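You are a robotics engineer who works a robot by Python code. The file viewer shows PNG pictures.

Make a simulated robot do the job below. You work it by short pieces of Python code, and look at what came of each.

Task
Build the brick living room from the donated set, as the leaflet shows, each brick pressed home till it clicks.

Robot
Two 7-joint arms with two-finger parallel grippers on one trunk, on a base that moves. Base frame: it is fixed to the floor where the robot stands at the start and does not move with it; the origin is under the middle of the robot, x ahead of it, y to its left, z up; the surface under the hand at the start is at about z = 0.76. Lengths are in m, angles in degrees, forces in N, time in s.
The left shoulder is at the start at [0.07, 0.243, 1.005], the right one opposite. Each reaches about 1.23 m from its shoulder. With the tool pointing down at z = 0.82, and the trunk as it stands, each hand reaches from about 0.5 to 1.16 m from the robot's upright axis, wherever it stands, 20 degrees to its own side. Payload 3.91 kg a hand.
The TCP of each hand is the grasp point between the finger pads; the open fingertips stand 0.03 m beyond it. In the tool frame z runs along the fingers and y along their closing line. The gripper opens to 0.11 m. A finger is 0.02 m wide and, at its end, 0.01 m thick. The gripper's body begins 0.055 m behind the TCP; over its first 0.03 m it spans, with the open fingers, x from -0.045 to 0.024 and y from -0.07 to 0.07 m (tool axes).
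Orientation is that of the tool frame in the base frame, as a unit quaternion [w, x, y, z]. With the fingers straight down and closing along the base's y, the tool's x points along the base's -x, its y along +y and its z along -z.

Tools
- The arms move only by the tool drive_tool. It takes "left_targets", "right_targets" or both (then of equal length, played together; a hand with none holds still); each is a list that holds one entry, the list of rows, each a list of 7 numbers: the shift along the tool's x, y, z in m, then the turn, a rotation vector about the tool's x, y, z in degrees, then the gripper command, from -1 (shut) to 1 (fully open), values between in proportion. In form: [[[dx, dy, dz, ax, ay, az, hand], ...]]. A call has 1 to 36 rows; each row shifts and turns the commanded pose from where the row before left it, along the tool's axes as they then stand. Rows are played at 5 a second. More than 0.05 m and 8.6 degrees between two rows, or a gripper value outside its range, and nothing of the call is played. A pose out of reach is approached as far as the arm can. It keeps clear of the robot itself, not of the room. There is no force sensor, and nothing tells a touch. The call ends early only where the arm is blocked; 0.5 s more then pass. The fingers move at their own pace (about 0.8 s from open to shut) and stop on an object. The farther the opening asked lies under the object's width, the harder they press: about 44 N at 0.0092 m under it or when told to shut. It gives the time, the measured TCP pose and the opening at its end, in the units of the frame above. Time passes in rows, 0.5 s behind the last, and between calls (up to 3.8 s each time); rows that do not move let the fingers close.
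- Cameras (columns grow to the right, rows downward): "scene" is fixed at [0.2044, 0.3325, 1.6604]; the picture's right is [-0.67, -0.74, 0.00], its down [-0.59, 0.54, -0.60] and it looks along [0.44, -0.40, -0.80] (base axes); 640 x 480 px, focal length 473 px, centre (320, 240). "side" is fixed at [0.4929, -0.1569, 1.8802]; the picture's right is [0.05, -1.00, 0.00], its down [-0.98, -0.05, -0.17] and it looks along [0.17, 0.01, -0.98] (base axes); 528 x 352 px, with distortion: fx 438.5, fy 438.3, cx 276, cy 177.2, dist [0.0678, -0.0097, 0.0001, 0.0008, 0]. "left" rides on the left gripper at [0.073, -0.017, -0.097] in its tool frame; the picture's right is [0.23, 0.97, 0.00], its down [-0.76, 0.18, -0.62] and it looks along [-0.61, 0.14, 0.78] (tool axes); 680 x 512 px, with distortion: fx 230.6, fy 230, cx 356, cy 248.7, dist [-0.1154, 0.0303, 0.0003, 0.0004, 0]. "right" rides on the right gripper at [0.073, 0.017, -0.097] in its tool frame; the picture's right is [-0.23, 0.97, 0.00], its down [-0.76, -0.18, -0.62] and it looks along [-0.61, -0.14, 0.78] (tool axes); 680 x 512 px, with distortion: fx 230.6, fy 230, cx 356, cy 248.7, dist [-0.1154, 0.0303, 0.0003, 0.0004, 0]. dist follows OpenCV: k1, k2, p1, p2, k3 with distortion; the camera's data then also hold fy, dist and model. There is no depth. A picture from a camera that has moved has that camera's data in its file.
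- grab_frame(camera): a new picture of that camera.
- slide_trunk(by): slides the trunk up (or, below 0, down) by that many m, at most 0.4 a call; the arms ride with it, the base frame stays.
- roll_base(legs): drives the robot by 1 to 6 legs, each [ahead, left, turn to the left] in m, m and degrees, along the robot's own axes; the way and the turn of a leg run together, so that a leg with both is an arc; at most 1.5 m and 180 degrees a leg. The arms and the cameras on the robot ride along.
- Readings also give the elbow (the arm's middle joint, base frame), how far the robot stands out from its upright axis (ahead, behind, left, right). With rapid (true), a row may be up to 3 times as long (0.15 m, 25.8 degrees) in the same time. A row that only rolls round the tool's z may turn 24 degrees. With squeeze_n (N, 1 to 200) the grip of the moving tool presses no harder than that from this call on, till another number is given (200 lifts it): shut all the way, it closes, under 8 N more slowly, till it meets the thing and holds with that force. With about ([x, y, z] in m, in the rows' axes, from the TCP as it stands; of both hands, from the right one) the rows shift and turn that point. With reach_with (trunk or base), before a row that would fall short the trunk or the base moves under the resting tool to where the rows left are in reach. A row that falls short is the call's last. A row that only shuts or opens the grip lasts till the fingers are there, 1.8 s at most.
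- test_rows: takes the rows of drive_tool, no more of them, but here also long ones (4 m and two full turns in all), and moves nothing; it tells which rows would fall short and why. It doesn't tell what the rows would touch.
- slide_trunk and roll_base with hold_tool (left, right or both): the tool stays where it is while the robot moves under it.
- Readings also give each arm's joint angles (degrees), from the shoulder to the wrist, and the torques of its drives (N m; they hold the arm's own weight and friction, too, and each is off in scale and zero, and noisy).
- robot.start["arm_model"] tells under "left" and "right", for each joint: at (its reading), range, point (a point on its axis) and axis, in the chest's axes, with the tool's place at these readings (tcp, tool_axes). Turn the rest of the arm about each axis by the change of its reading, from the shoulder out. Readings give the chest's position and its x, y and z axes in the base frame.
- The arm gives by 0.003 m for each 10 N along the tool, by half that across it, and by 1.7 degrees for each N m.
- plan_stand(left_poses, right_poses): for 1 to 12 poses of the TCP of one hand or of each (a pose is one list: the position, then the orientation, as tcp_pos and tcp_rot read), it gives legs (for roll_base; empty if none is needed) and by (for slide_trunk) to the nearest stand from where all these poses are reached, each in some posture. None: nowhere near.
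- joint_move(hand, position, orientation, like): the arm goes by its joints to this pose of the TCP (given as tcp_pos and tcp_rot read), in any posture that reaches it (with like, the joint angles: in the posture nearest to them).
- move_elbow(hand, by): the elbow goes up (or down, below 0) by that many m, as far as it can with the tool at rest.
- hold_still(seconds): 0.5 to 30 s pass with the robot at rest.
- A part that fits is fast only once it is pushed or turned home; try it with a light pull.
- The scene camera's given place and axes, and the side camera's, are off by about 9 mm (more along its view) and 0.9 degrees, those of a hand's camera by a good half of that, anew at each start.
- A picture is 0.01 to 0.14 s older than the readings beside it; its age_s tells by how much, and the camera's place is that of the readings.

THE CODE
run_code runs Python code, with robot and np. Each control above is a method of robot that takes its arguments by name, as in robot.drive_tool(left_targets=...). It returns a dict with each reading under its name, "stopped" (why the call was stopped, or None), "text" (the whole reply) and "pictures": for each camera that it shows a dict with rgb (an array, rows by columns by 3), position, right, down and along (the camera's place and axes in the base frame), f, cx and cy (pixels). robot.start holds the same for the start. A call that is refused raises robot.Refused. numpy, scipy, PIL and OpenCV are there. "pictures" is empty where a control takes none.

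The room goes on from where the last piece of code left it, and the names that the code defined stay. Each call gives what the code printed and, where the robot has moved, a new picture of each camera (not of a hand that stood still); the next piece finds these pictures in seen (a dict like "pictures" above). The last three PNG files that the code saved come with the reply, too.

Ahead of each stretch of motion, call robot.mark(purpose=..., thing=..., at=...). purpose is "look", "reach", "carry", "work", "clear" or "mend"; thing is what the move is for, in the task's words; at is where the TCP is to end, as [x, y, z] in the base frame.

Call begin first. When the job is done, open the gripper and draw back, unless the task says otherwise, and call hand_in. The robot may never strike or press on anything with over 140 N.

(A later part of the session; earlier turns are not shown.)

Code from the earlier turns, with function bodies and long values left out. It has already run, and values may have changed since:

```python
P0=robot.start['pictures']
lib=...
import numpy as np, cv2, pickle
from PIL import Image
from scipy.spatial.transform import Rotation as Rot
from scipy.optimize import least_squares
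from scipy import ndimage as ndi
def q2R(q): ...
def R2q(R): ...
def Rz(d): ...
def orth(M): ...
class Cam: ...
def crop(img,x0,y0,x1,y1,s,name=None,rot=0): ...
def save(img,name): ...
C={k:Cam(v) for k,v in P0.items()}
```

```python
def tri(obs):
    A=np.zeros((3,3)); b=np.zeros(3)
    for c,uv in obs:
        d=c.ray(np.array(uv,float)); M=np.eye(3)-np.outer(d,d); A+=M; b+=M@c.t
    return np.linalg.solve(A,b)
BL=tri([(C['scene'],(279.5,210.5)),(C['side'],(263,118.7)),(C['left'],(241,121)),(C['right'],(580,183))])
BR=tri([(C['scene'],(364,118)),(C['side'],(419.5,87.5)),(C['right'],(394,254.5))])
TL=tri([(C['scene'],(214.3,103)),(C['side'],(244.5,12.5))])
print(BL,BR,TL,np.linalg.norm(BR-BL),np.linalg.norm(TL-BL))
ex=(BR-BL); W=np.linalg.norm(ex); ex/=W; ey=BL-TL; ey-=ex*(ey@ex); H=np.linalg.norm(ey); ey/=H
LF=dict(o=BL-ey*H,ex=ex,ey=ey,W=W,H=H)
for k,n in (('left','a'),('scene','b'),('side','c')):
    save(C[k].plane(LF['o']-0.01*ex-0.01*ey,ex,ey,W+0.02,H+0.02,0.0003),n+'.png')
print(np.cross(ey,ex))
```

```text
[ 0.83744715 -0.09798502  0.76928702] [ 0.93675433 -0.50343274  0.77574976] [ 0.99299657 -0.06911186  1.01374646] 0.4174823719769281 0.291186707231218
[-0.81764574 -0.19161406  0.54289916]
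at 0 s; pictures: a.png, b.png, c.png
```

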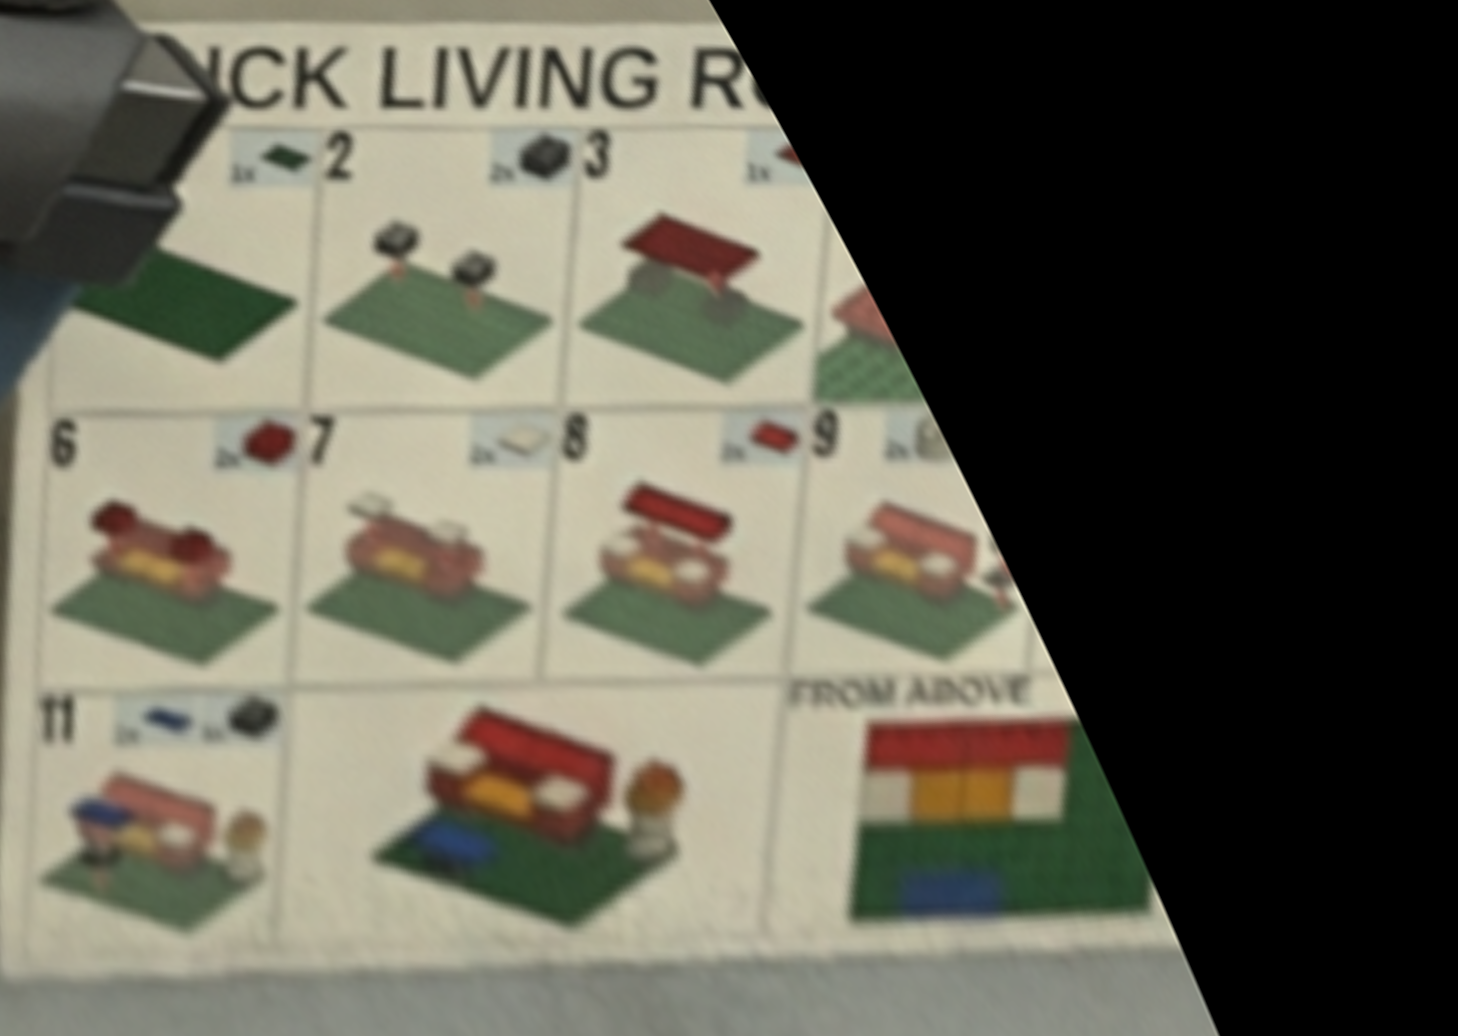

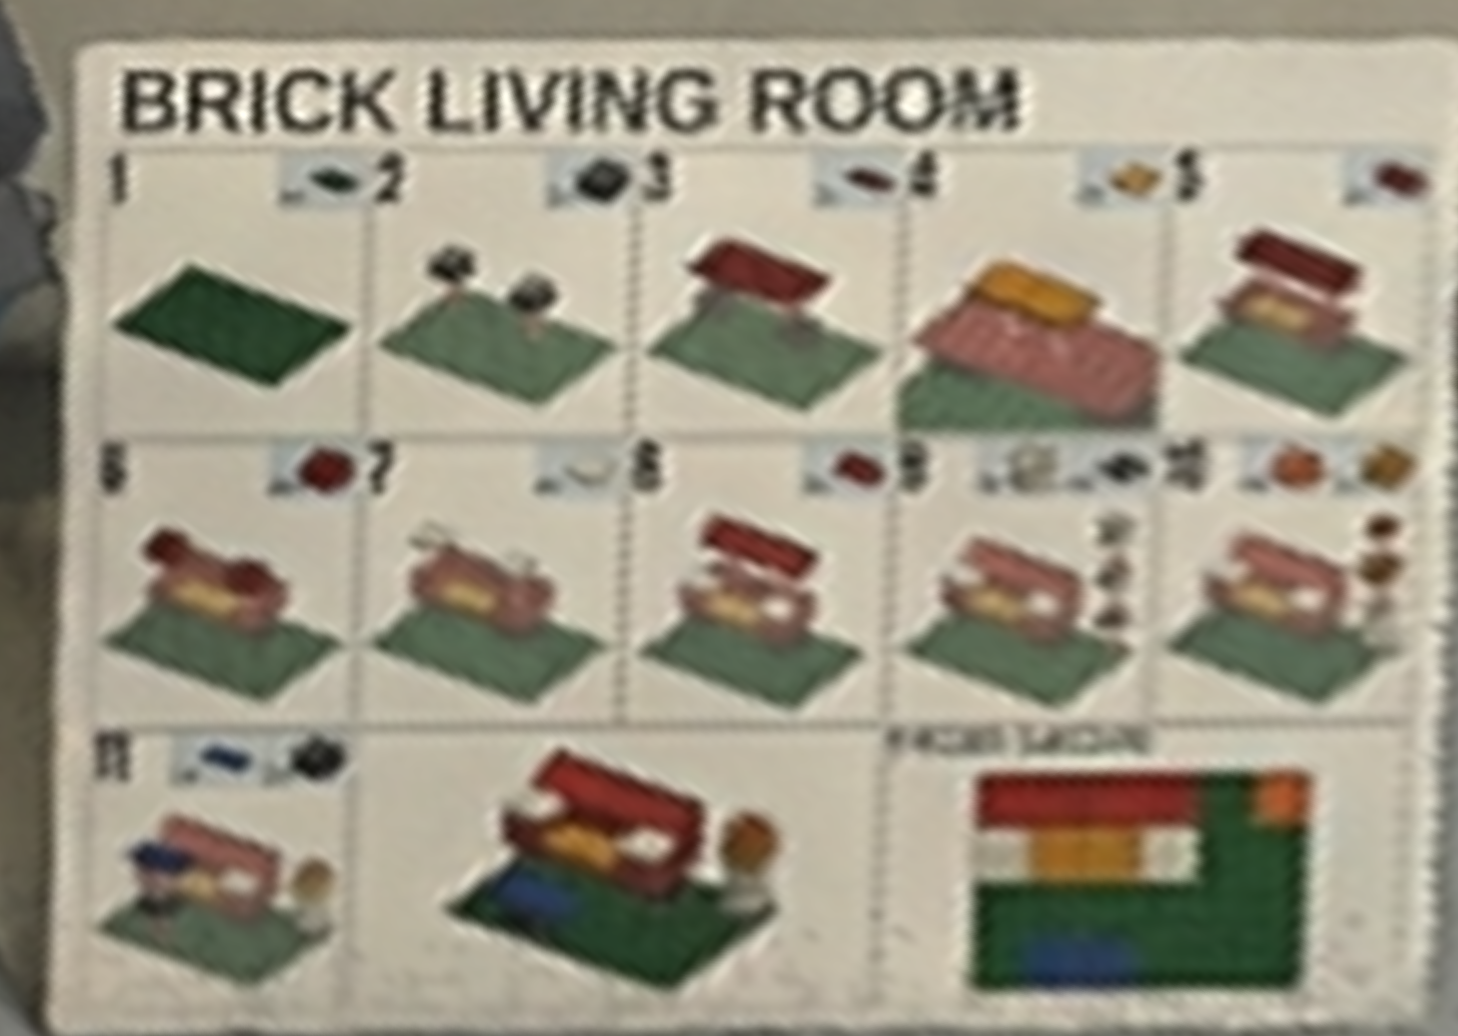

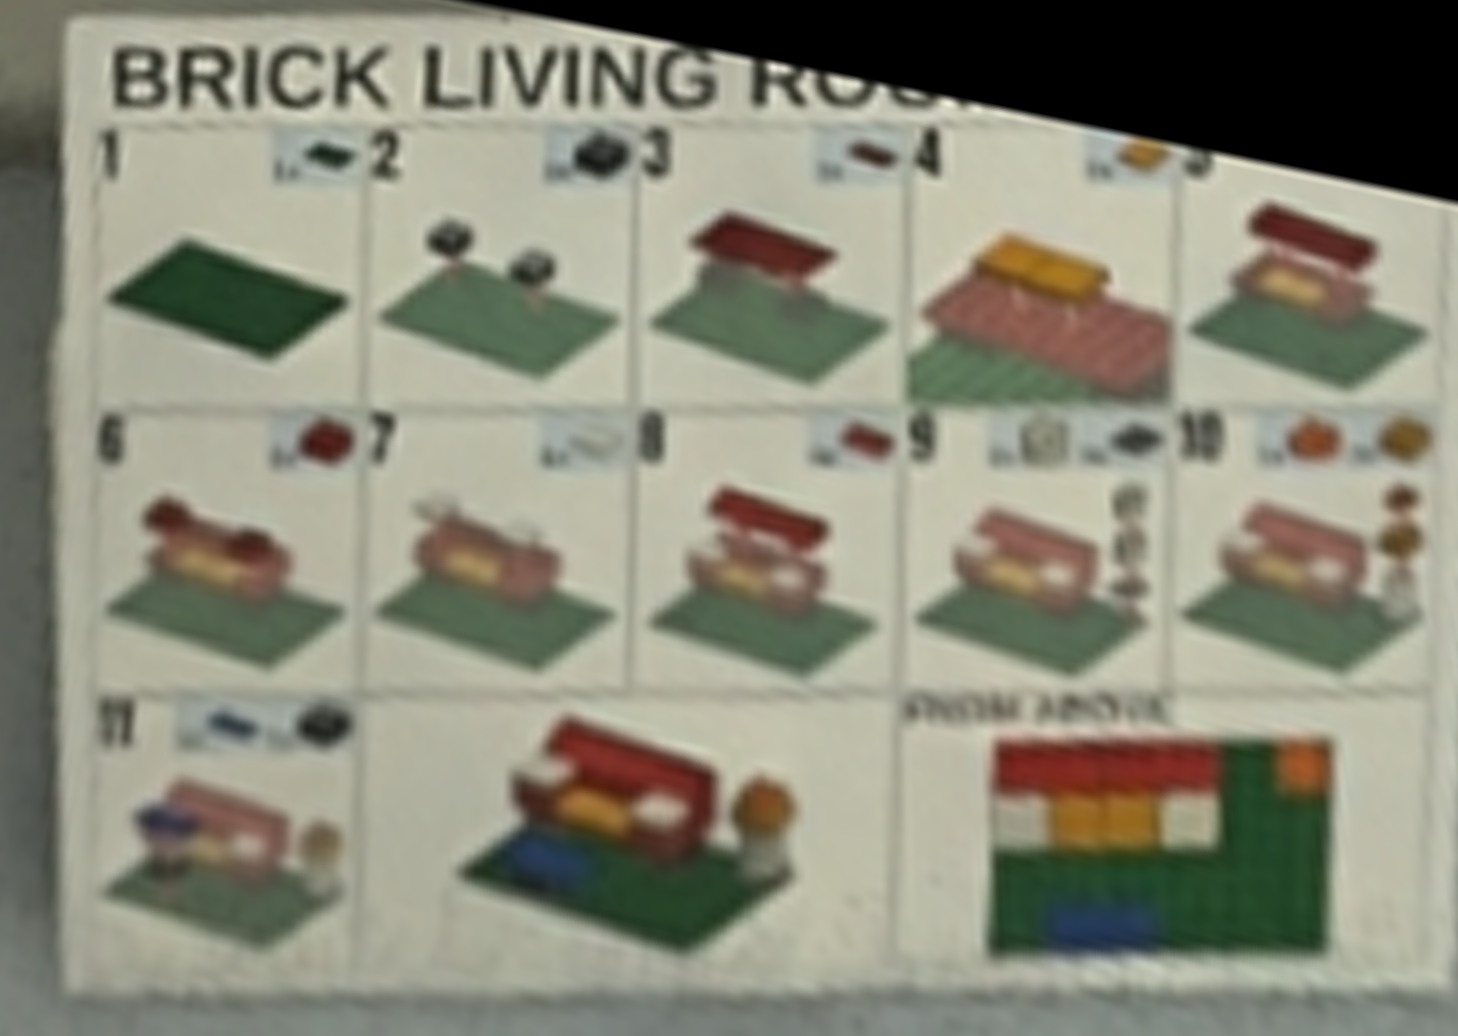

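```python
lib2=r'''
RD=np.array([[-1,0,0],[0,1,0],[0,0,-1.]])
def RT(yaw): return Rz(yaw)@RD
def yaw_of(R): return np.degrees(np.arctan2(-R[0,1],R[1,1]))
def g_of(w): return float(np.clip(w/0.055-1,-1,1))
def rows_from(p0,R0,poses):
    rows=[]; p,R=np.array(p0,float),R0
    for (pn,Rn,g) in poses:
        d=R.T@(np.array(pn)-p); rv=np.degrees(Rot.from_matrix(R.T@Rn).as_rotvec())
        rows.append([float(x) for x in d]+[float(x) for x in rv]+[float(g)]); p,R=np.array(pn,float),Rn
    return rows
'''
open('lib2.py','w').write(lib2); exec(lib2)
S=robot.start
loose={'blackA':(0.572,-0.105),'blackB':(0.65,-0.568),'redplate':(0.465,0.145),'yt1':(0.537,-0.02),'yt2':(0.783,-0.51),'r24a':(0.67,0.196),'r24b':(0.88,0.047),
'r22a':(0.72,-0.116),'r22b':(0.587,0.26),'wt1':(0.517,0.31),'wt2':(0.868,-0.52),'sl1':(0.672,-0.04),'sl2':(0.845,0.205),'bplate':(0.607,0.355),'wr1':(0.76,0.023),'wr2':(0.686,-0.49),
'ybrick':(0.742,0.36),'orange':(0.833,0.11),'blackC':(0.785,0.28),'btile':(0.59,-0.46)}
def test(hand,poses,p0=None,R0=None):
    p0=S[hand+'_tcp_pos'] if p0 is None else p0; R0=q2R(S[hand+'_tcp_rot']) if R0 is None else R0
    r=robot.test_rows(**{hand+'_targets':[rows_from(p0,R0,poses)]}); return r
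r=test('right',[([0.65,-0.568,0.9],RT(0),1),([0.65,-0.568,0.79],RT(0),1)]); print({k:v for k,v in r.items() if k!='pictures'})
for n,(x,y) in loose.items():
    for h in ('right','left'):
        r=test(h,[([x,y,0.90],RT(0),1),([x,y,0.79],RT(0),1)]); print(n,h,r['text'][:260].replace('\n',' | '))
```

```text
{'stopped': None, 'text': 'every row is in reach', 'every row is in reach': ''}
blackA right every row is in reach
blackA left every row is in reach
blackB right every row is in reach
blackB left left hand would fall short: row 1, 2 (row 1: the arm would meet the other arm; short by 0.159 m and 0.0 degrees; no clear posture reaches the last pose from here; it does with the base 0.0 m ahead and -0.1 to the left; it does with the tool turned by [-30.0, 0
redplate right every row is in reach
redplate left every row is in reach
yt1 right every row is in reach
yt1 left every row is in reach
yt2 right every row is in reach
yt2 left left hand would fall short: row 1, 2 (row 1: joint 2 at its end (1 is at the shoulder); short by 0.065 m and 0.0 degrees; no clear posture reaches the last pose from here; it does with the base 0.0 m ahead and -0.1 to the left; it does with the tool turned by 
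r24a right every row is in reach
r24a left every row is in reach
r24b right right hand would fall short: row 1, 2 (row 1: the arm would meet the other arm; short by 0.084 m and 0.0 degrees; another posture of the arm reaches the last pose; with reach_with the robot looks for a place from which the rows are in reach)
r24b left every row is in reach
r22a right every row is in reach
r22a left every row is in reach
r22b right every row is in reach
r22b left every row is in reach
wt1 right right hand would fall short: row 1, 2 (row 1: the arm would meet the other arm; short by 0.015 m and 0.0 degrees; another posture of the arm reaches the last pose; with reach_with the robot looks for a place from which the rows are in reach)
wt1 left every row is in reach
wt2 right every row is in reach
wt2 left left hand would fall short: row 1, 2 (row 1: joint 2 at its end (1 is at the shoulder); short by 0.126 m and 0.0 degrees; no clear posture reaches the last pose from here; it does with the base 0.141 m ahead and -0.141 to the left; with reach_with the robot lo
sl1 right every row is in reach
sl1 left every row is in reach
sl2 right right hand would fall short: row 1, 2 (row 1: the arm would meet the other arm; short by 0.239 m and 0.0 degrees; another posture of the arm reaches the last pose; with reach_with the robot looks for a place from which the rows are in reach)
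sl2 left every row is in reach
bplate right right hand would fall short: row 1, 2 (row 1: the arm would meet the other arm; short by 0.076 m and 0.0 degrees; the last pose is in reach with the trunk moved by 0.05 m; with reach_with the robot looks for a place from which the rows are in reach)
bplate left every row is in reach
wr1 right every row is in reach
wr1 left every row is in reach
wr2 right every row is in reach
wr2 left left hand would fall short: row 1, 2 (row 1: the arm would meet the other arm; short by 0.064 m and 0.0 degrees; another posture of the arm reaches the last pose; with reach_with the robot looks for a place from which the rows are in reach)
ybrick right right hand would fall short: row 1, 2 (row 1: the arm would meet the other arm; short by 0.356 m and 0.0 degrees; another posture of the arm reaches the last pose; with reach_with the robot looks for a place from which the rows are in reach)
ybrick left every row is in reach
orange right right hand would fall short: row 1, 2 (row 1: the arm would meet the other arm; short by 0.146 m and 0.0 degrees; another posture of the arm reaches the last pose; with reach_with the robot looks for a place from which the rows are in reach)
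orange left every row is in reach
blackC right right hand would fall short: row 1, 2 (row 1: the arm would meet the other arm; short by 0.287 m and 0.0 degrees; another posture of the arm reaches the last pose; with reach_with the robot looks for a place from which the rows are in reach)
blackC left every row is in reach
btile right every row is in reach
btile left left hand would fall short: row 1, 2 (row 1: the arm would meet the other arm; short by 0.034 m and 0.0 degrees; another posture of the arm reaches the last pose; with reach_with the robot looks for a place from which the rows are in reach)
at 0 s; pictures: scene, side
```

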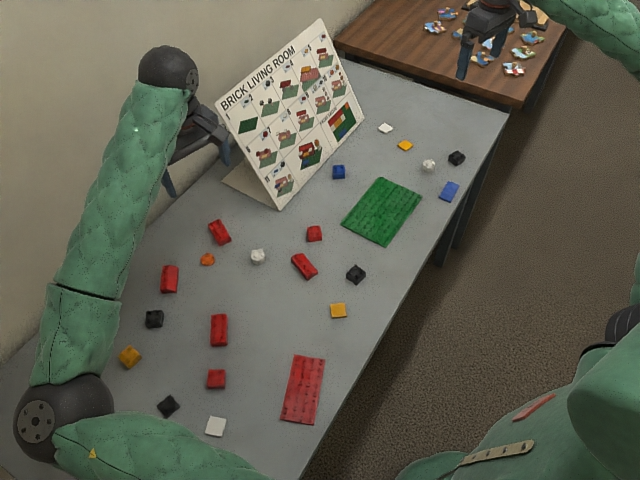

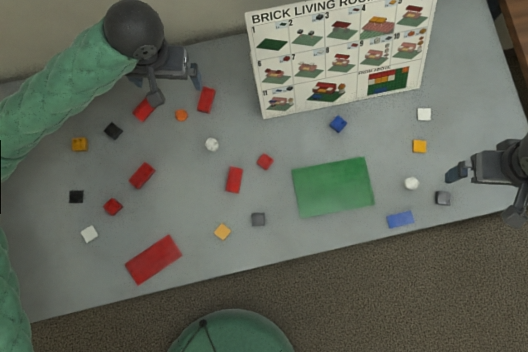

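```python
lib3=r'''
from scipy.spatial import ConvexHull
PAR=dict(pitch=0.016,gap=0.0002,hb=0.0192,hp=0.0064,hbase=0.0064,sr=0.0048,sh=0.0034,lip=0.0034,rr=0.0159)
# part frame: origin bottom centre, x = short side (front->back), y = long side
def shape(kind,P=None):
    P=P or PAR; p=P['pitch']; g=P['gap']
    t,nx,ny=kind
    h={'brick':P['hb'],'plate':P['hp'],'tile':P['hp'],'base':P['hbase'],'slope':P['hb'],'round':P['hb'],'rplate':P['hp']}[t]
    a,b=(nx*p-g)/2,(ny*p-g)/2
    if t in('round','rplate'):
        th=np.arange(32)*2*np.pi/32; xy=np.c_[np.cos(th),np.sin(th)]*P['rr']
        V=np.r_[np.c_[xy,np.zeros(32)],np.c_[xy,np.full(32,h)]]
        F=[list(range(31,-1,-1)),list(range(32,64))]+[[i,(i+1)%32,32+(i+1)%32,32+i] for i in range(32)]
    else:
        prof=[(-a,0),(a,0),(a,h),(0,h),(-a,P['lip'])] if t=='slope' else [(-a,0),(a,0),(a,h),(-a,h)]
        n=len(prof); V=np.array([(x,-b,z) for x,z in prof]+[(x,b,z) for x,z in prof])
        F=[list(range(n)),list(range(2*n-1,n-1,-1))]+[[i,n+i,n+(i+1)%n,(i+1)%n] for i in range(n)]
    st=[] if t=='tile' else [((i-(nx-1)/2)*p,(j-(ny-1)/2)*p,h) for i in range(nx) for j in range(ny) if not(t=='slope' and i==0)]
    return V,F,np.array(st).reshape(-1,3),h
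def planes(V,F):
    c=V.mean(0); N=[];D=[]
    for f in F:
        n=np.cross(V[f[1]]-V[f[0]],V[f[2]]-V[f[0]]); n/=np.linalg.norm(n)
        if n@(V[f[0]]-c)<0:n=-n
        N.append(n);D.append(n@V[f[0]])
    return np.array(N),np.array(D)
def hit_convex(N,D,o,X,eps=3e-4):
    # does segment o->X pass through convex body (N x<=D)?
    d=X-o; L=np.linalg.norm(d,axis=1); den=d@N.T; num=(D-N@o)[None]
    with np.errstate(divide='ignore',invalid='ignore'): t=num/den
    t0=np.where(den<0,t,-1e9).max(1); t1=np.where(den>0,t,1e9).min(1)
    return (np.maximum(t0,0)<np.minimum(t1,1-eps/L))
def hit_studs(st,o,X,r,h):
    if len(st)==0: return np.zeros(len(X),bool)
    z0=st[0,2]; d=X-o; out=np.zeros(len(X),bool)
    for z in (z0,z0+h/2,z0+h):
        t=(z-o[2])/d[:,2]; Q=o[:2]+d[:,:2]*t[:,None]
        out|=(np.linalg.norm(Q[:,None]-st[None,:,:2],axis=2)<r).any(1)
    return out
def edges_of(F):
    E={}
    for k,f in enumerate(F):
        for i in range(len(f)):
            E.setdefault(tuple(sorted((f[i],f[(i+1)%len(f)]))),[]).append(k)
    return E
def samples(kind,R,t,cam,step=2.0,crease=False,margin=1.5,P=None):
    P=P or PAR
    V,F,st,h=shape(kind,P); N,D=planes(V,F); o=R.T@(cam.t-t); vis=(N@o-D)>0
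    rnd=kind[0] in('round','rplate'); out=[]
    for (i,j),(f1,f2) in edges_of(F).items():
        sil=vis[f1]!=vis[f2]; cr=vis[f1] and vis[f2] and N[f1]@N[f2]<0.9
        if not(sil or (crease and cr)): continue
        uv=cam.proj(np.array([V[i],V[j]])@R.T+t); L=np.linalg.norm(uv[1]-uv[0])
        horiz=abs(V[i][2]-V[j][2])<1e-6
        if rnd and horiz: ss=[0.5]
        else:
            n=int((L-2*margin)/step)+1
            if L<2*margin+.5: continue
            ss=(np.linspace(margin,L-margin,n) if n>1 else np.array([L/2]))/L
        for s in ss: out.append((i,j,s,sil))
    A=np.array(out,float).reshape(-1,4)
    if len(A):
        X=V[A[:,0].astype(int)]*(1-A[:,2:3])+V[A[:,1].astype(int)]*A[:,2:3]
        px=np.linalg.norm(o)/cam.fx
        A=A[~hit_studs(st,o,X,P['sr']+min(1.0*px,0.001),P['sh'])|(X[:,2]<h-1e-4)]
    return A
def pts_of(A,V): return V[A[:,0].astype(int)]*(1-A[:,2:3])+V[A[:,1].astype(int)]*A[:,2:3]
def lin(img): return (img.astype(np.float32)/255)**2.2
def find_edges(img,uv,n,rad,prior=None):
    # strongest colour step along the normal n (outward), sub-pixel
    s=np.arange(-rad-2,rad+2.01,0.25); tg=np.c_[-n[:,1],n[:,0]]; prof=0
    for w in(-1,0,1):
        Q=(uv[:,None]+s[None,:,None]*n[:,None]+w*tg[:,None]).astype(np.float32)
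        prof=prof+cv2.remap(img,Q[...,0],Q[...,1],cv2.INTER_CUBIC,borderMode=cv2.BORDER_REPLICATE)/3
    g=np.linalg.norm(ndi.gaussian_filter1d(prof,2.5,axis=1,order=1),axis=2)*4
    wt=np.exp(-0.5*(s/(prior or rad))**2)*(abs(s)<=rad)
    pk=(g>=np.roll(g,1,1))&(g>=np.roll(g,-1,1))
    k=np.clip(np.argmax(g*wt*pk,1),1,len(s)-2); r=np.arange(len(k))
    a,b,c=g[r,k-1],g[r,k],g[r,k+1]; off=np.clip(0.5*(a-c)/np.minimum(a-2*b+c,-1e-9),-1,1)
    return s[k]+0.25*off,b*(abs(s[k])<=rad)
def feat(rgb):
    f=cv2.cvtColor(rgb.astype(np.float32)/255,cv2.COLOR_RGB2Lab); f[...,0]*=0.8; return f
def draw(cam,items,box,s,studs=True,col=(0,255,255),marks=None,gam=1.0):
    x0,y0,x1,y1=[int(v) for v in box]; H,W=cam.rgb.shape[:2]; x0=max(x0,0);y0=max(y0,0);x1=min(x1,W);y1=min(y1,H)
    im=crop(cam.rgb,x0,y0,x1,y1,s); im=((im/255.)**gam*255).astype(np.uint8)
    tf=lambda uv:np.round(((uv-[x0,y0]+.5)*s-.5)*16).astype(np.int32)
    for kind,R,t in items:
        V,F,st,h=shape(kind); N,D=planes(V,F); o=R.T@(cam.t-t); vis=(N@o-D)>0
        if ((t-cam.t)@cam.R[:,2])<0.02: continue
        for (i,j),(f1,f2) in edges_of(F).items():
            if (vis[f1]!=vis[f2]) or (vis[f1] and N[f1]@N[f2]<0.9):
                X=(V[i]+np.linspace(0,1,12)[:,None]*(V[j]-V[i]))@R.T+t
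                cv2.polylines(im,[tf(cam.proj(X))],False,col,1,cv2.LINE_AA,4)
        if studs:
            th=np.linspace(0,2*np.pi,20); c=np.c_[np.cos(th),np.sin(th),0*th]*PAR['sr']+[0,0,PAR['sh']]
            for q in st: cv2.polylines(im,[tf(cam.proj((q+c)@R.T+t))],False,col,1,cv2.LINE_AA,4)
    if marks is not None:
        for q in marks: cv2.circle(im,tuple(int(v) for v in tf(np.array(q))),24,(255,0,255),-1,cv2.LINE_AA,4)
    return im
'''
open('lib3.py','w').write(lib3); exec(lib3)
B22=('brick',2,2);B24=('brick',2,4);T22=('tile',2,2)
KIND={'base':('base',8,12),'blackA':B22,'blackB':B22,'blackC':B22,'redplate':('plate',4,8),'yt1':T22,'yt2':T22,'wt1':T22,'wt2':T22,'r24a':B24,'r24b':B24,'r22a':B22,'r22b':B22,
'sl1':('slope',2,4),'sl2':('slope',2,4),'bplate':('plate',2,2),'wr1':('round',2,2),'wr2':('round',2,2),'ybrick':B22,'orange':('rplate',2,2),'btile':('tile',2,4),'blue':B22}
# centres and yaw read off the rectified side picture (pixels at 0.8 mm)
px={'base':(991,413,12.7),'blackA':(758,526,2),'blackB':(1337,431,0),'blackC':(274,261,-35),'redplate':(443,665,37),'yt1':(649,570,-36),'yt2':(1267,267,0),'wt1':(237,594,33),'wt2':(1282,158,2),
'r24a':(380,403,53),'r24b':(566,141,80),'r22a':(771,340,-37),'r22b':(299,507,-38),'sl1':(675,404,84),'sl2':(369,180,54),'bplate':(183,480,2),'wr1':(595,290,0),'wr2':(1241,388,0),'ybrick':(173,311,4),'orange':(488,197,0),'btile':(1205,505,13),'blue':(1004,203,-40)}
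POSE={n:np.array([1.0-v*0.0008,0.5-u*0.0008,a],float) for n,(u,v,a) in px.items()}
ZT=0.765
it=[(KIND[n],Rz(p[2]),np.array([p[0],p[1],ZT])) for n,p in POSE.items()]
save(draw(C['side'],it,(50,70,480,300),3.5,studs=False),'a.png')
save(draw(C['right'],it,(310,0,680,260),4,studs=False),'b.png')
save(draw(C['left'],it,(60,0,660,200),2.6,studs=False),'c.png')
```

```text
at 0 s; pictures: a.png, b.png, c.png
```

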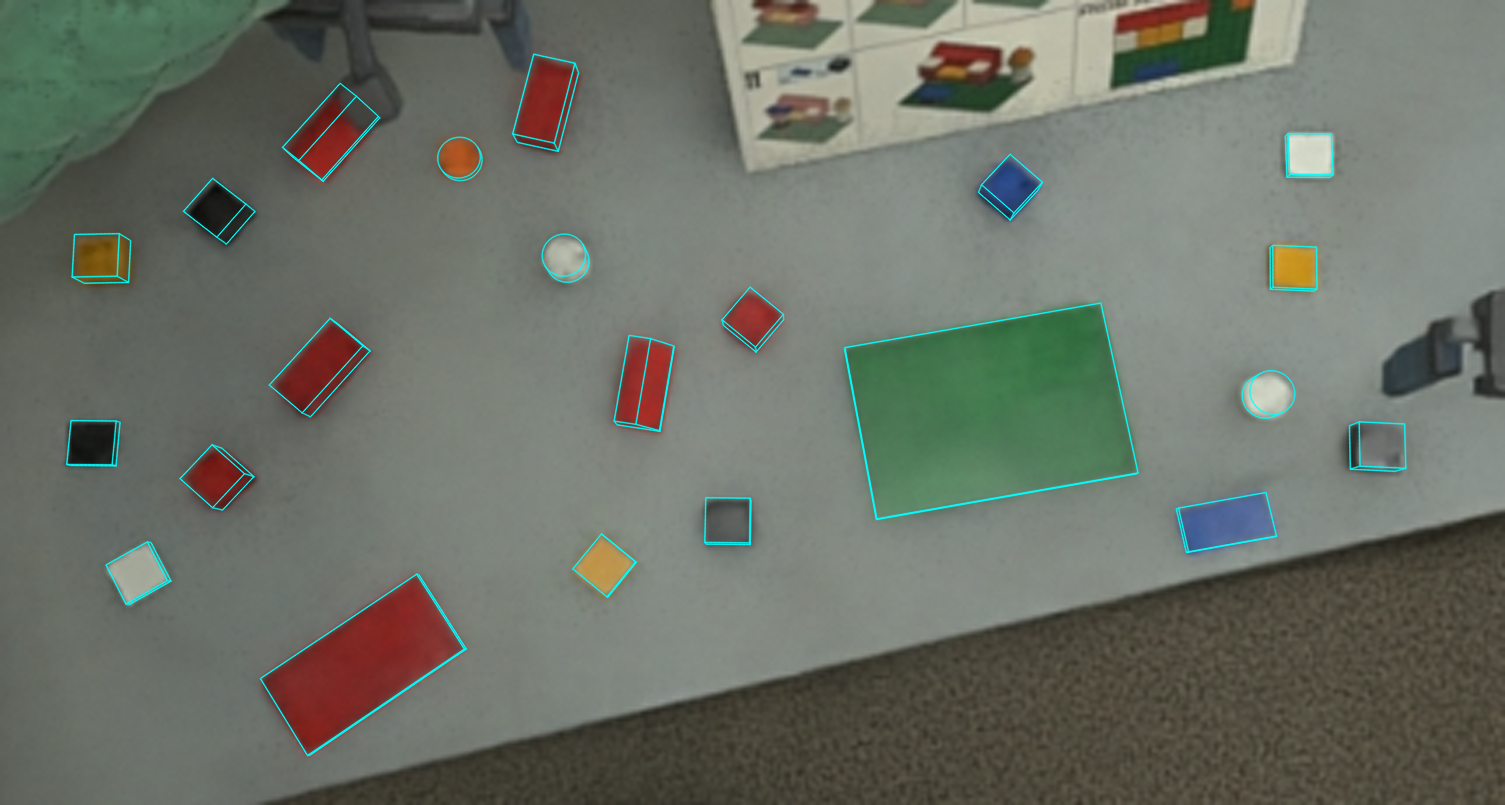

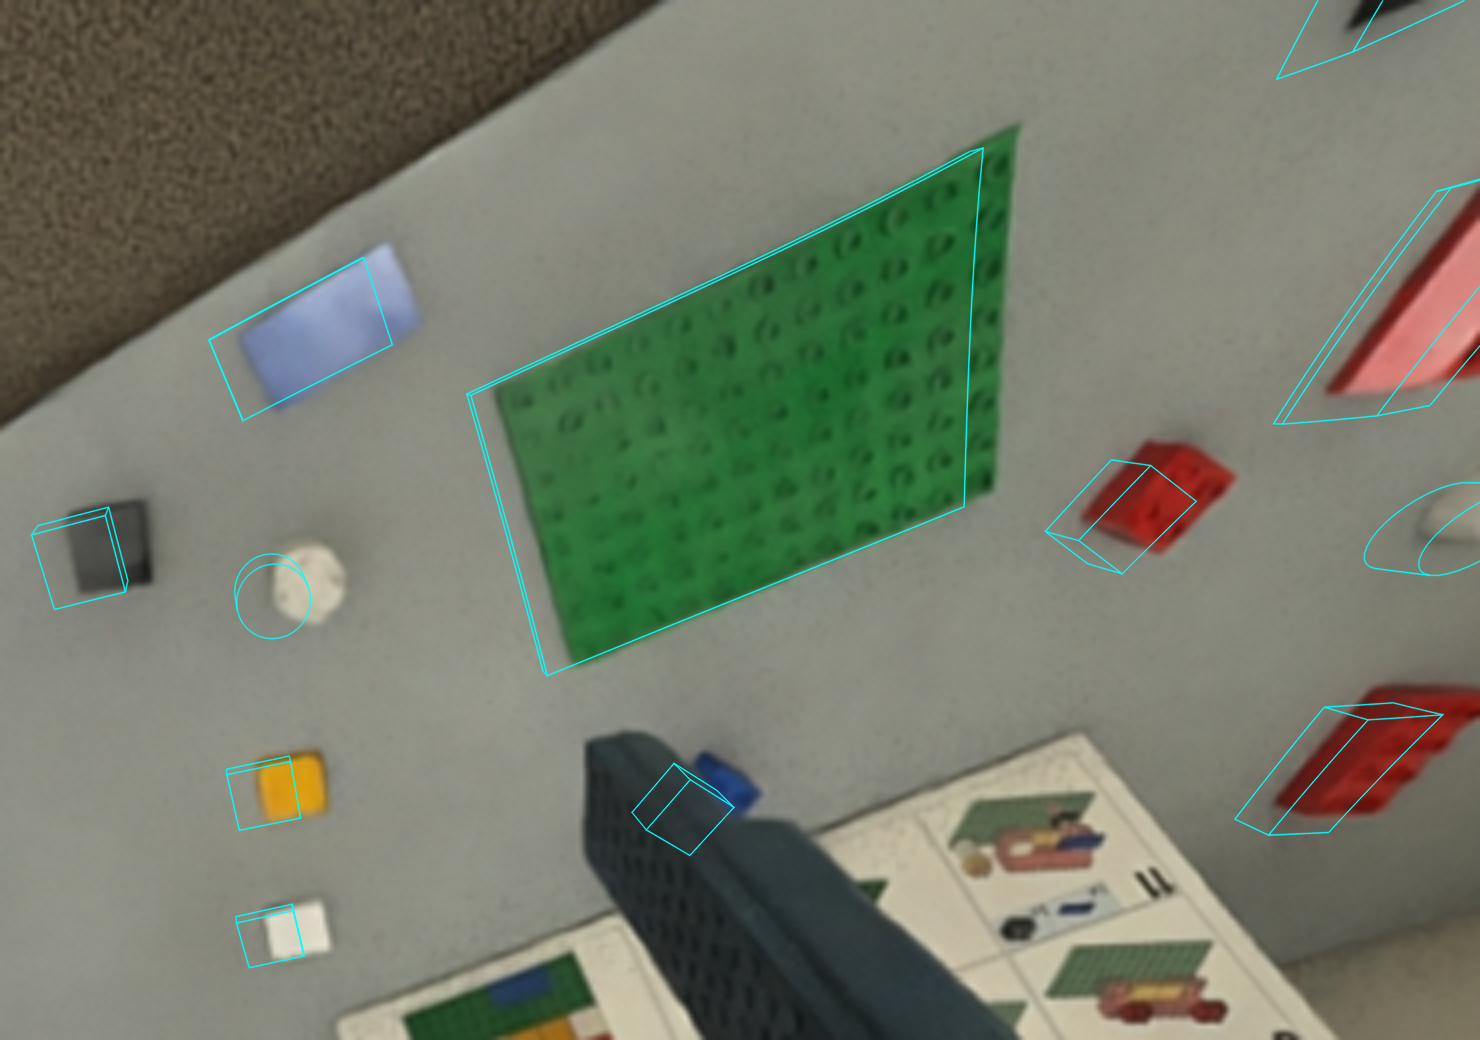

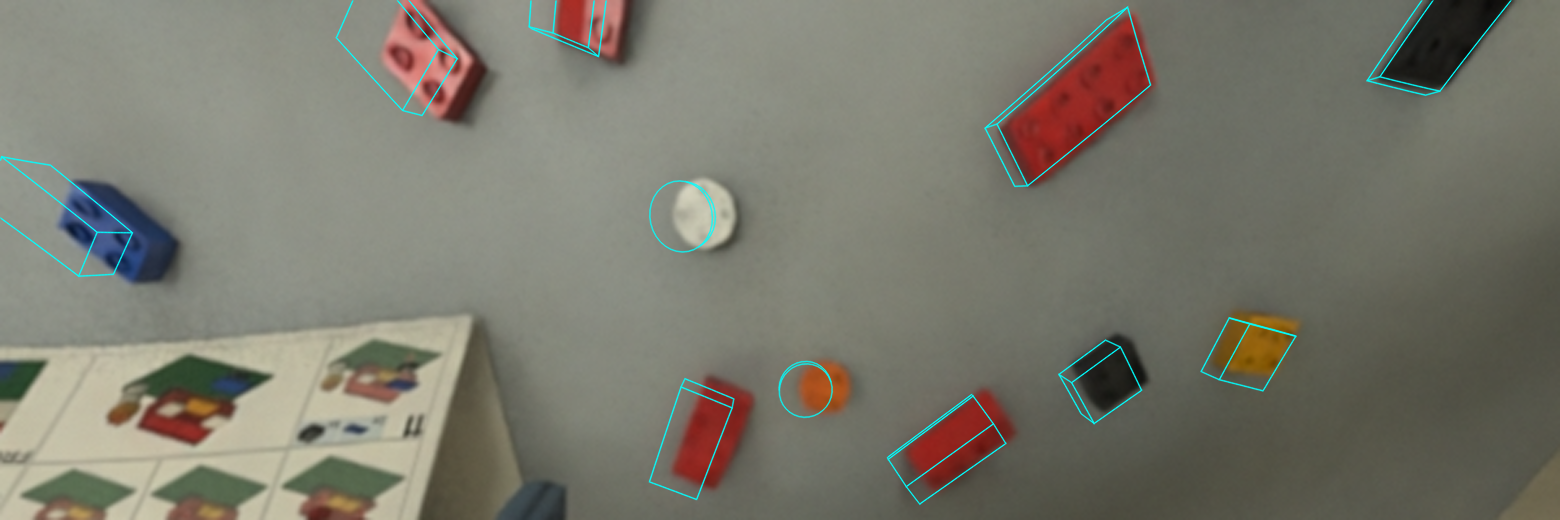

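```python
cen={'right':{'blackB':(337.5,136.5),'wr2':(387.3,145.7),'yt2':(383,196),'wt2':(384.5,232.6),'btile':(392.8,81.3),'r22a':(599.8,124),'r24b':(657,186)},
'left':{'blue':(105.5,88.5),'wr1':(331,82.3),'orange':(377.2,148.5),'r24b':(334.3,166),'sl2':(429.3,168.6),'blackC':(487.3,143),'ybrick':(543.5,132.3),'r24a':(474,38),'r22a':(226,22)},
'scene':{'r24b':(219.3,232),'orange':(207.2,259),'wr1':(257.5,256.3),'r22a':(314,233.3),'sl1':(304,266),'blackA':(355.5,274.3),'yt1':(338,310),'sl2':(169.2,279),'blackC':(154.2,319),'ybrick':(129.5,356.7),'r24a':(218.6,329.5),'r22b':(216,378.6),'bplate':(168,406),'wt1':(215.2,426),'redplate':(302.5,389),'blue':(338.3,171.5),'wt2':(385.2,127.6),'yt2':(405,145),'wr2':(428.3,165.7),'blackB':(456.4,158),'btile':(448.8,191)}}
cen['side']={n:tuple(C['side'].proj(np.array([p[0],p[1],ZT+shape(KIND[n])[3]/2]))) for n,p in POSE.items()}
COR={k:np.zeros(6) for k in C}   # correction in the camera's own axes: shift (m), turn (rad)
SIG={'scene':(0.006,0.010),'side':(0.006,0.010),'left':(0.003,0.006),'right':(0.003,0.006)}
def ccam(p,c):
    b=Cam(p); return Cam(p,b.R@Rot.from_rotvec(c[3:]).as_matrix(),b.t+b.R@c[:3])
names=list(POSE); cams=list(C)
def res(x):
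    r=[]; zt=x[0]
    for i,k in enumerate(cams):
        c=x[1+6*i:7+6*i]; cm=ccam(P0[k],c); r+=list(c[:3]/SIG[k][0])+list(c[3:]/SIG[k][1])
        for n,uv in cen[k].items():
            j=25+2*names.index(n); r+=list((cm.proj(np.array([x[j],x[j+1],zt+shape(KIND[n])[3]/2]))-uv)/0.7)
    return np.array(r)
x0=np.r_[ZT,np.zeros(24),np.concatenate([POSE[n][:2] for n in names])]
s=least_squares(res,x0,loss='soft_l1',x_scale=0.001); x=s.x; ZT=x[0]; print(ZT,np.sqrt(np.mean(s.fun**2)))
for i,k in enumerate(cams): COR[k]=x[1+6*i:7+6*i]; print(k,np.round(COR[k][:3]*1e3,1),np.round(np.degrees(COR[k][3:]),2))
for j,n in enumerate(names): POSE[n][:2]=x[25+2*j:27+2*j]
it=[(KIND[n],Rz(p[2]),np.array([p[0],p[1],ZT])) for n,p in POSE.items()]
save(draw(ccam(P0['scene'],COR['scene']),it,(100,110,480,450),4,studs=False),'a.png')
save(draw(ccam(P0['right'],COR['right']),it,(310,0,680,260),4,studs=True),'b.png')
save(draw(ccam(P0['left'],COR['left']),it,(60,0,660,200),2.6,studs=False),'c.png')
```

```text
0.759823345306303 0.49811495860526295
scene [ 0.7 -1.2 -3.9] [-0.1  -0.55  0.19]
right [-0.9 -1.1  5.3] [ 0.07 -0.48 -0.01]
left [ 0.3  1.6 -4.9] [ 0.04 -0.24 -0.02]
side [-4.2 -0.3  6.1] [-0.21 -0.26 -0.49]
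at 0 s; pictures: a.png, b.png, c.png
```

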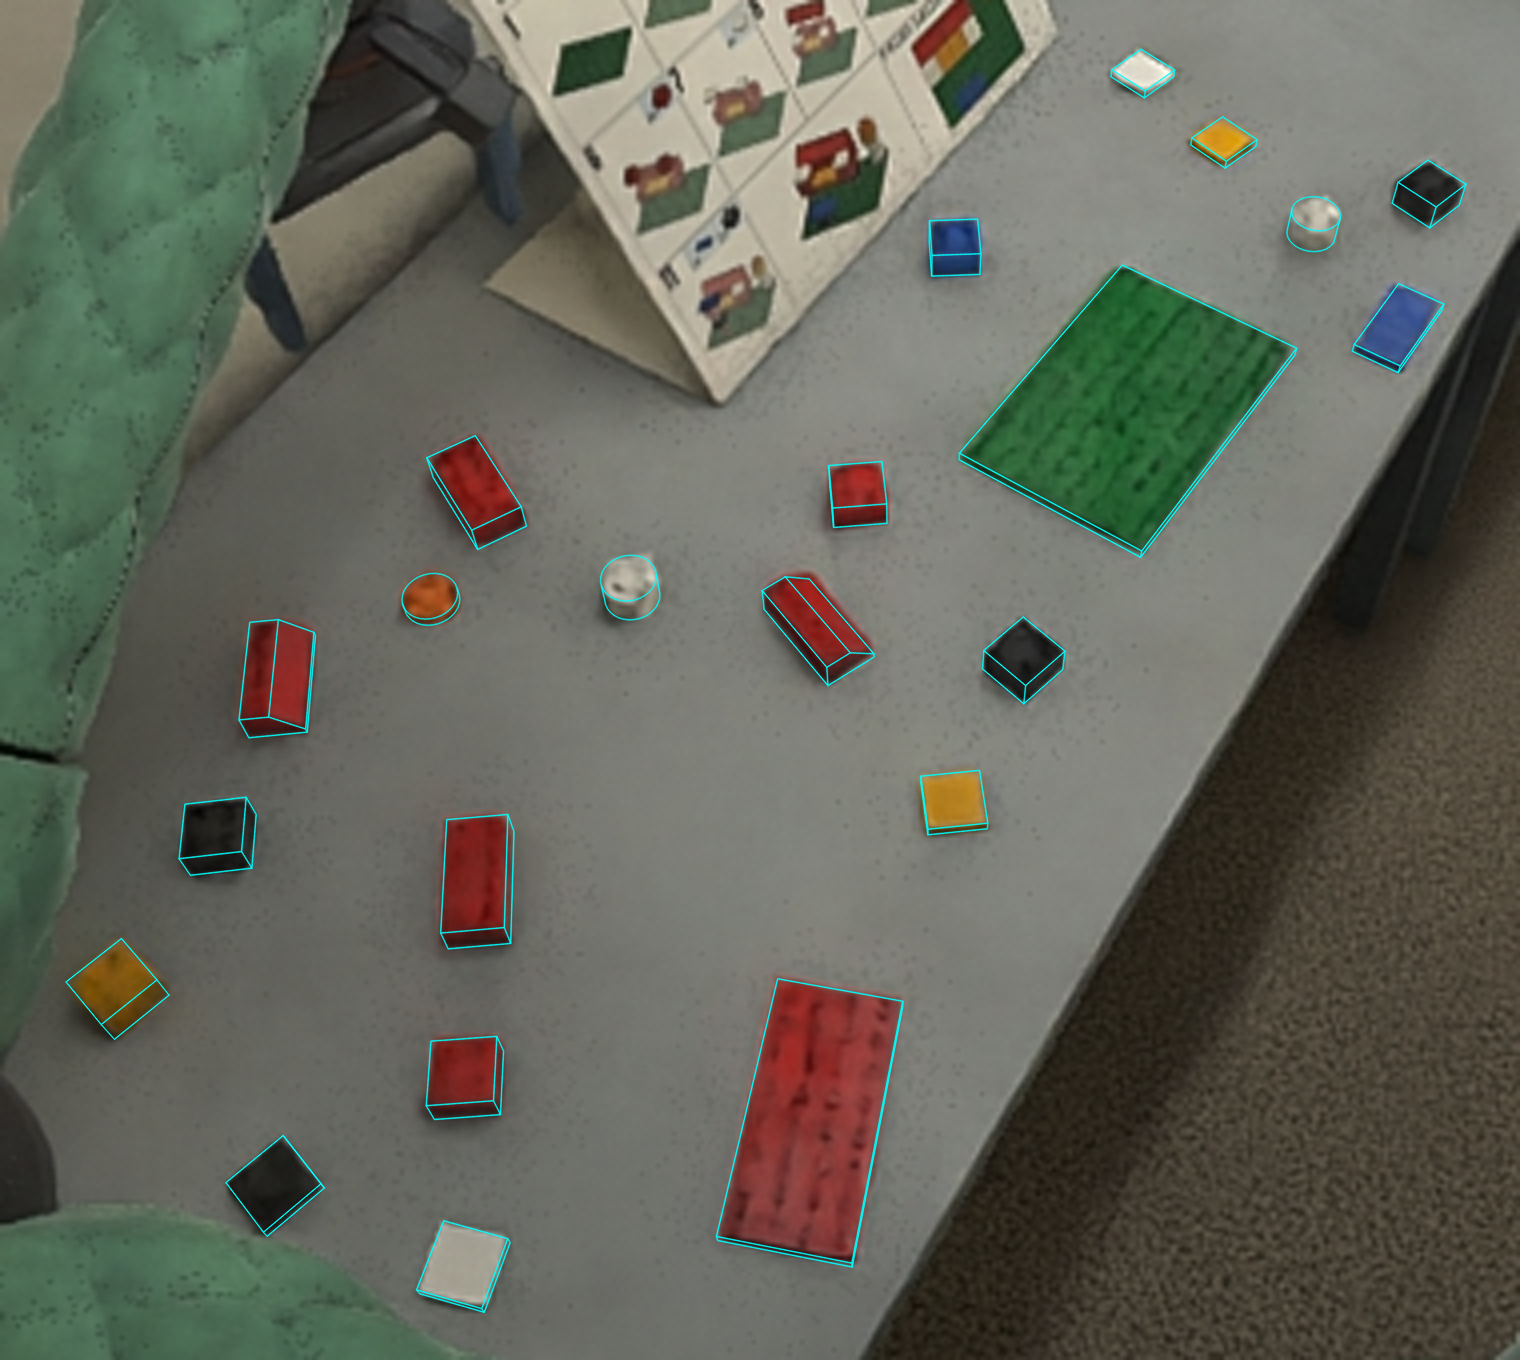

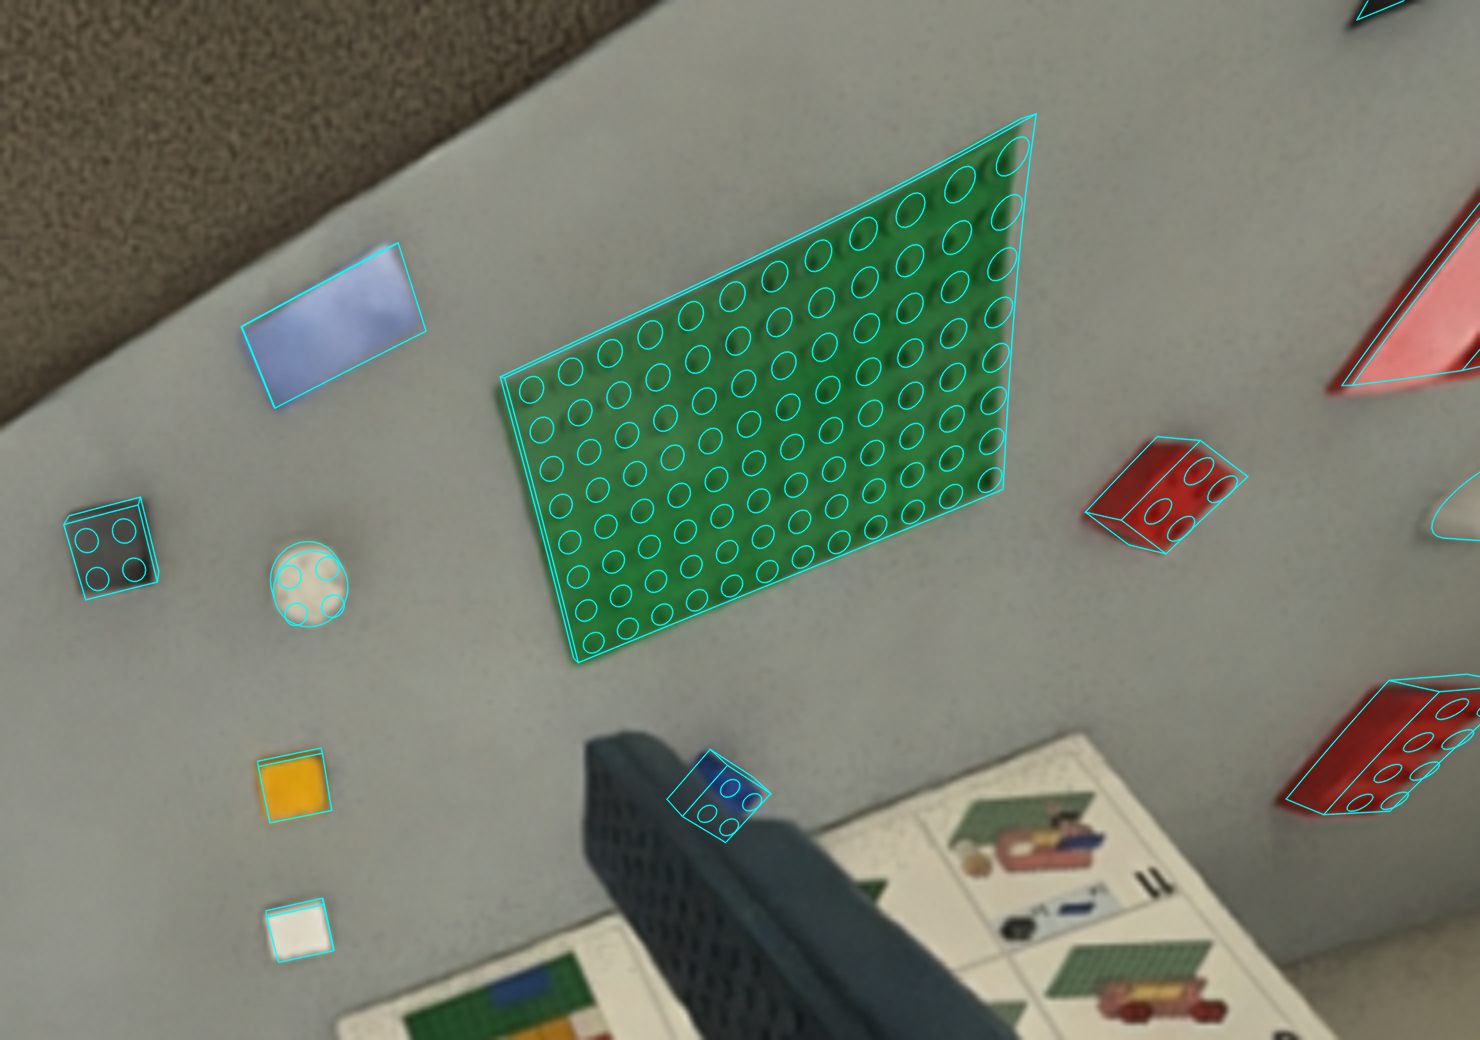

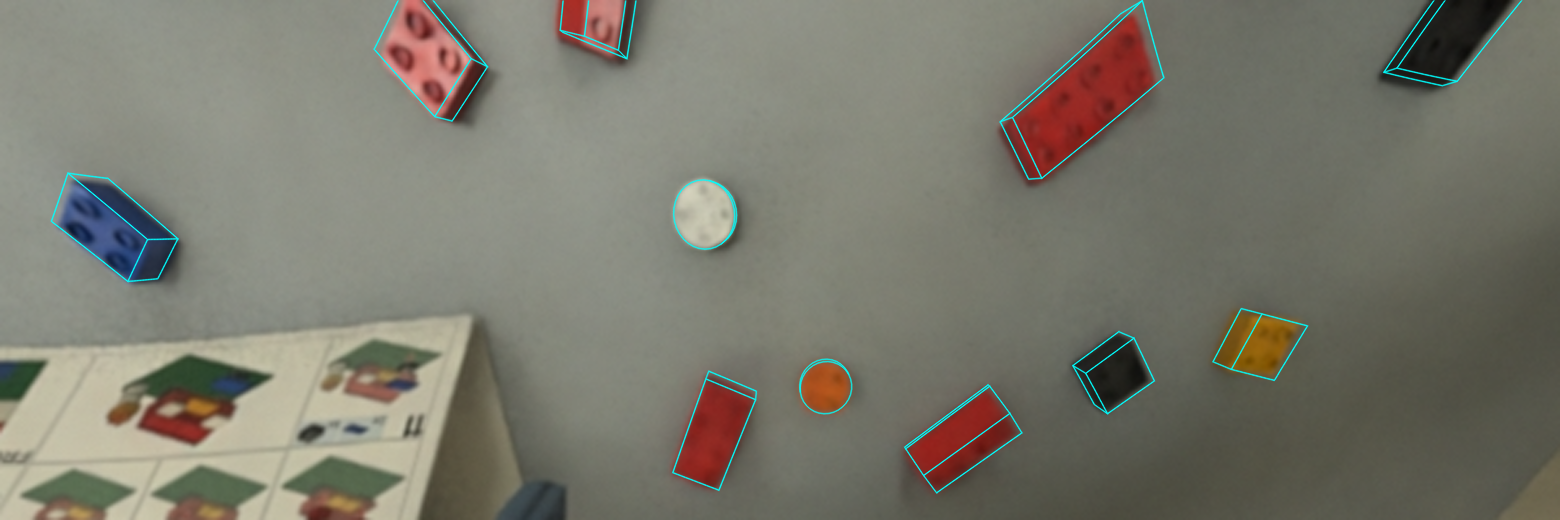

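```python
def toolR(S,h): return q2R(S[h+'_tcp_rot'])
for h in('right','left'):
    b=Cam(P0[h]); R=toolR(S,h); t=np.array(S[h+'_tcp_pos'])
    print(h,np.round(R.T@(b.t-t),4)); print(np.round(R.T@b.R,4).T); print(np.round(RD.T@b.R,4).T)
def fingerlines(cm,R,t,w,box,s,gam=0.7):
    im=draw(cm,[],box,s,gam=gam); x0,y0=box[:2]
    tf=lambda uv:np.round(((uv-[x0,y0]+.5)*s-.5)*16).astype(np.int32)
    for sg in(-1,1):
        y=sg*w/2; y2=sg*(w/2+0.01)
        for L in ([(0.01,y,-0.03),(0.01,y,0.03),(-0.01,y,0.03),(-0.01,y,-0.03)],[(0.01,y,0.03),(0.01,y2,0.03),(0.01,y2,0)]):
            L=np.array(L); X=np.concatenate([L[i]+np.linspace(0,1,8)[:,None]*(L[i+1]-L[i]) for i in range(len(L)-1)])
            cv2.polylines(im,[tf(cm.proj(X@R.T+t))],False,(255,255,0),1,cv2.LINE_AA,4)
    return im
for h,n in(('right','a'),('left','b')):
    save(fingerlines(ccam(P0[h],COR[h]),RD,np.array(S[h+'_tcp_pos']),0.11,(150,160,620,360),3.4),n+'.png')
```

```text
right [ 0.0745  0.0171 -0.0963]
[[-2.260e-01  9.741e-01 -3.000e-04]
 [-7.615e-01 -1.769e-01 -6.236e-01]
 [-6.075e-01 -1.407e-01  7.818e-01]]
[[-2.260e-01  9.741e-01  1.000e-04]
 [-7.627e-01 -1.769e-01 -6.221e-01]
 [-6.059e-01 -1.407e-01  7.830e-01]]
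left [ 0.0731 -0.0156 -0.0948]
[[ 0.2249  0.9744  0.0024]
 [-0.7612  0.1772 -0.6239]
 [-0.6083  0.1384  0.7815]]
[[ 0.2268  0.9739  0.    ]
 [-0.7621  0.1775 -0.6227]
 [-0.6065  0.1412  0.7825]]
at 0 s; pictures: a.png, b.png
```

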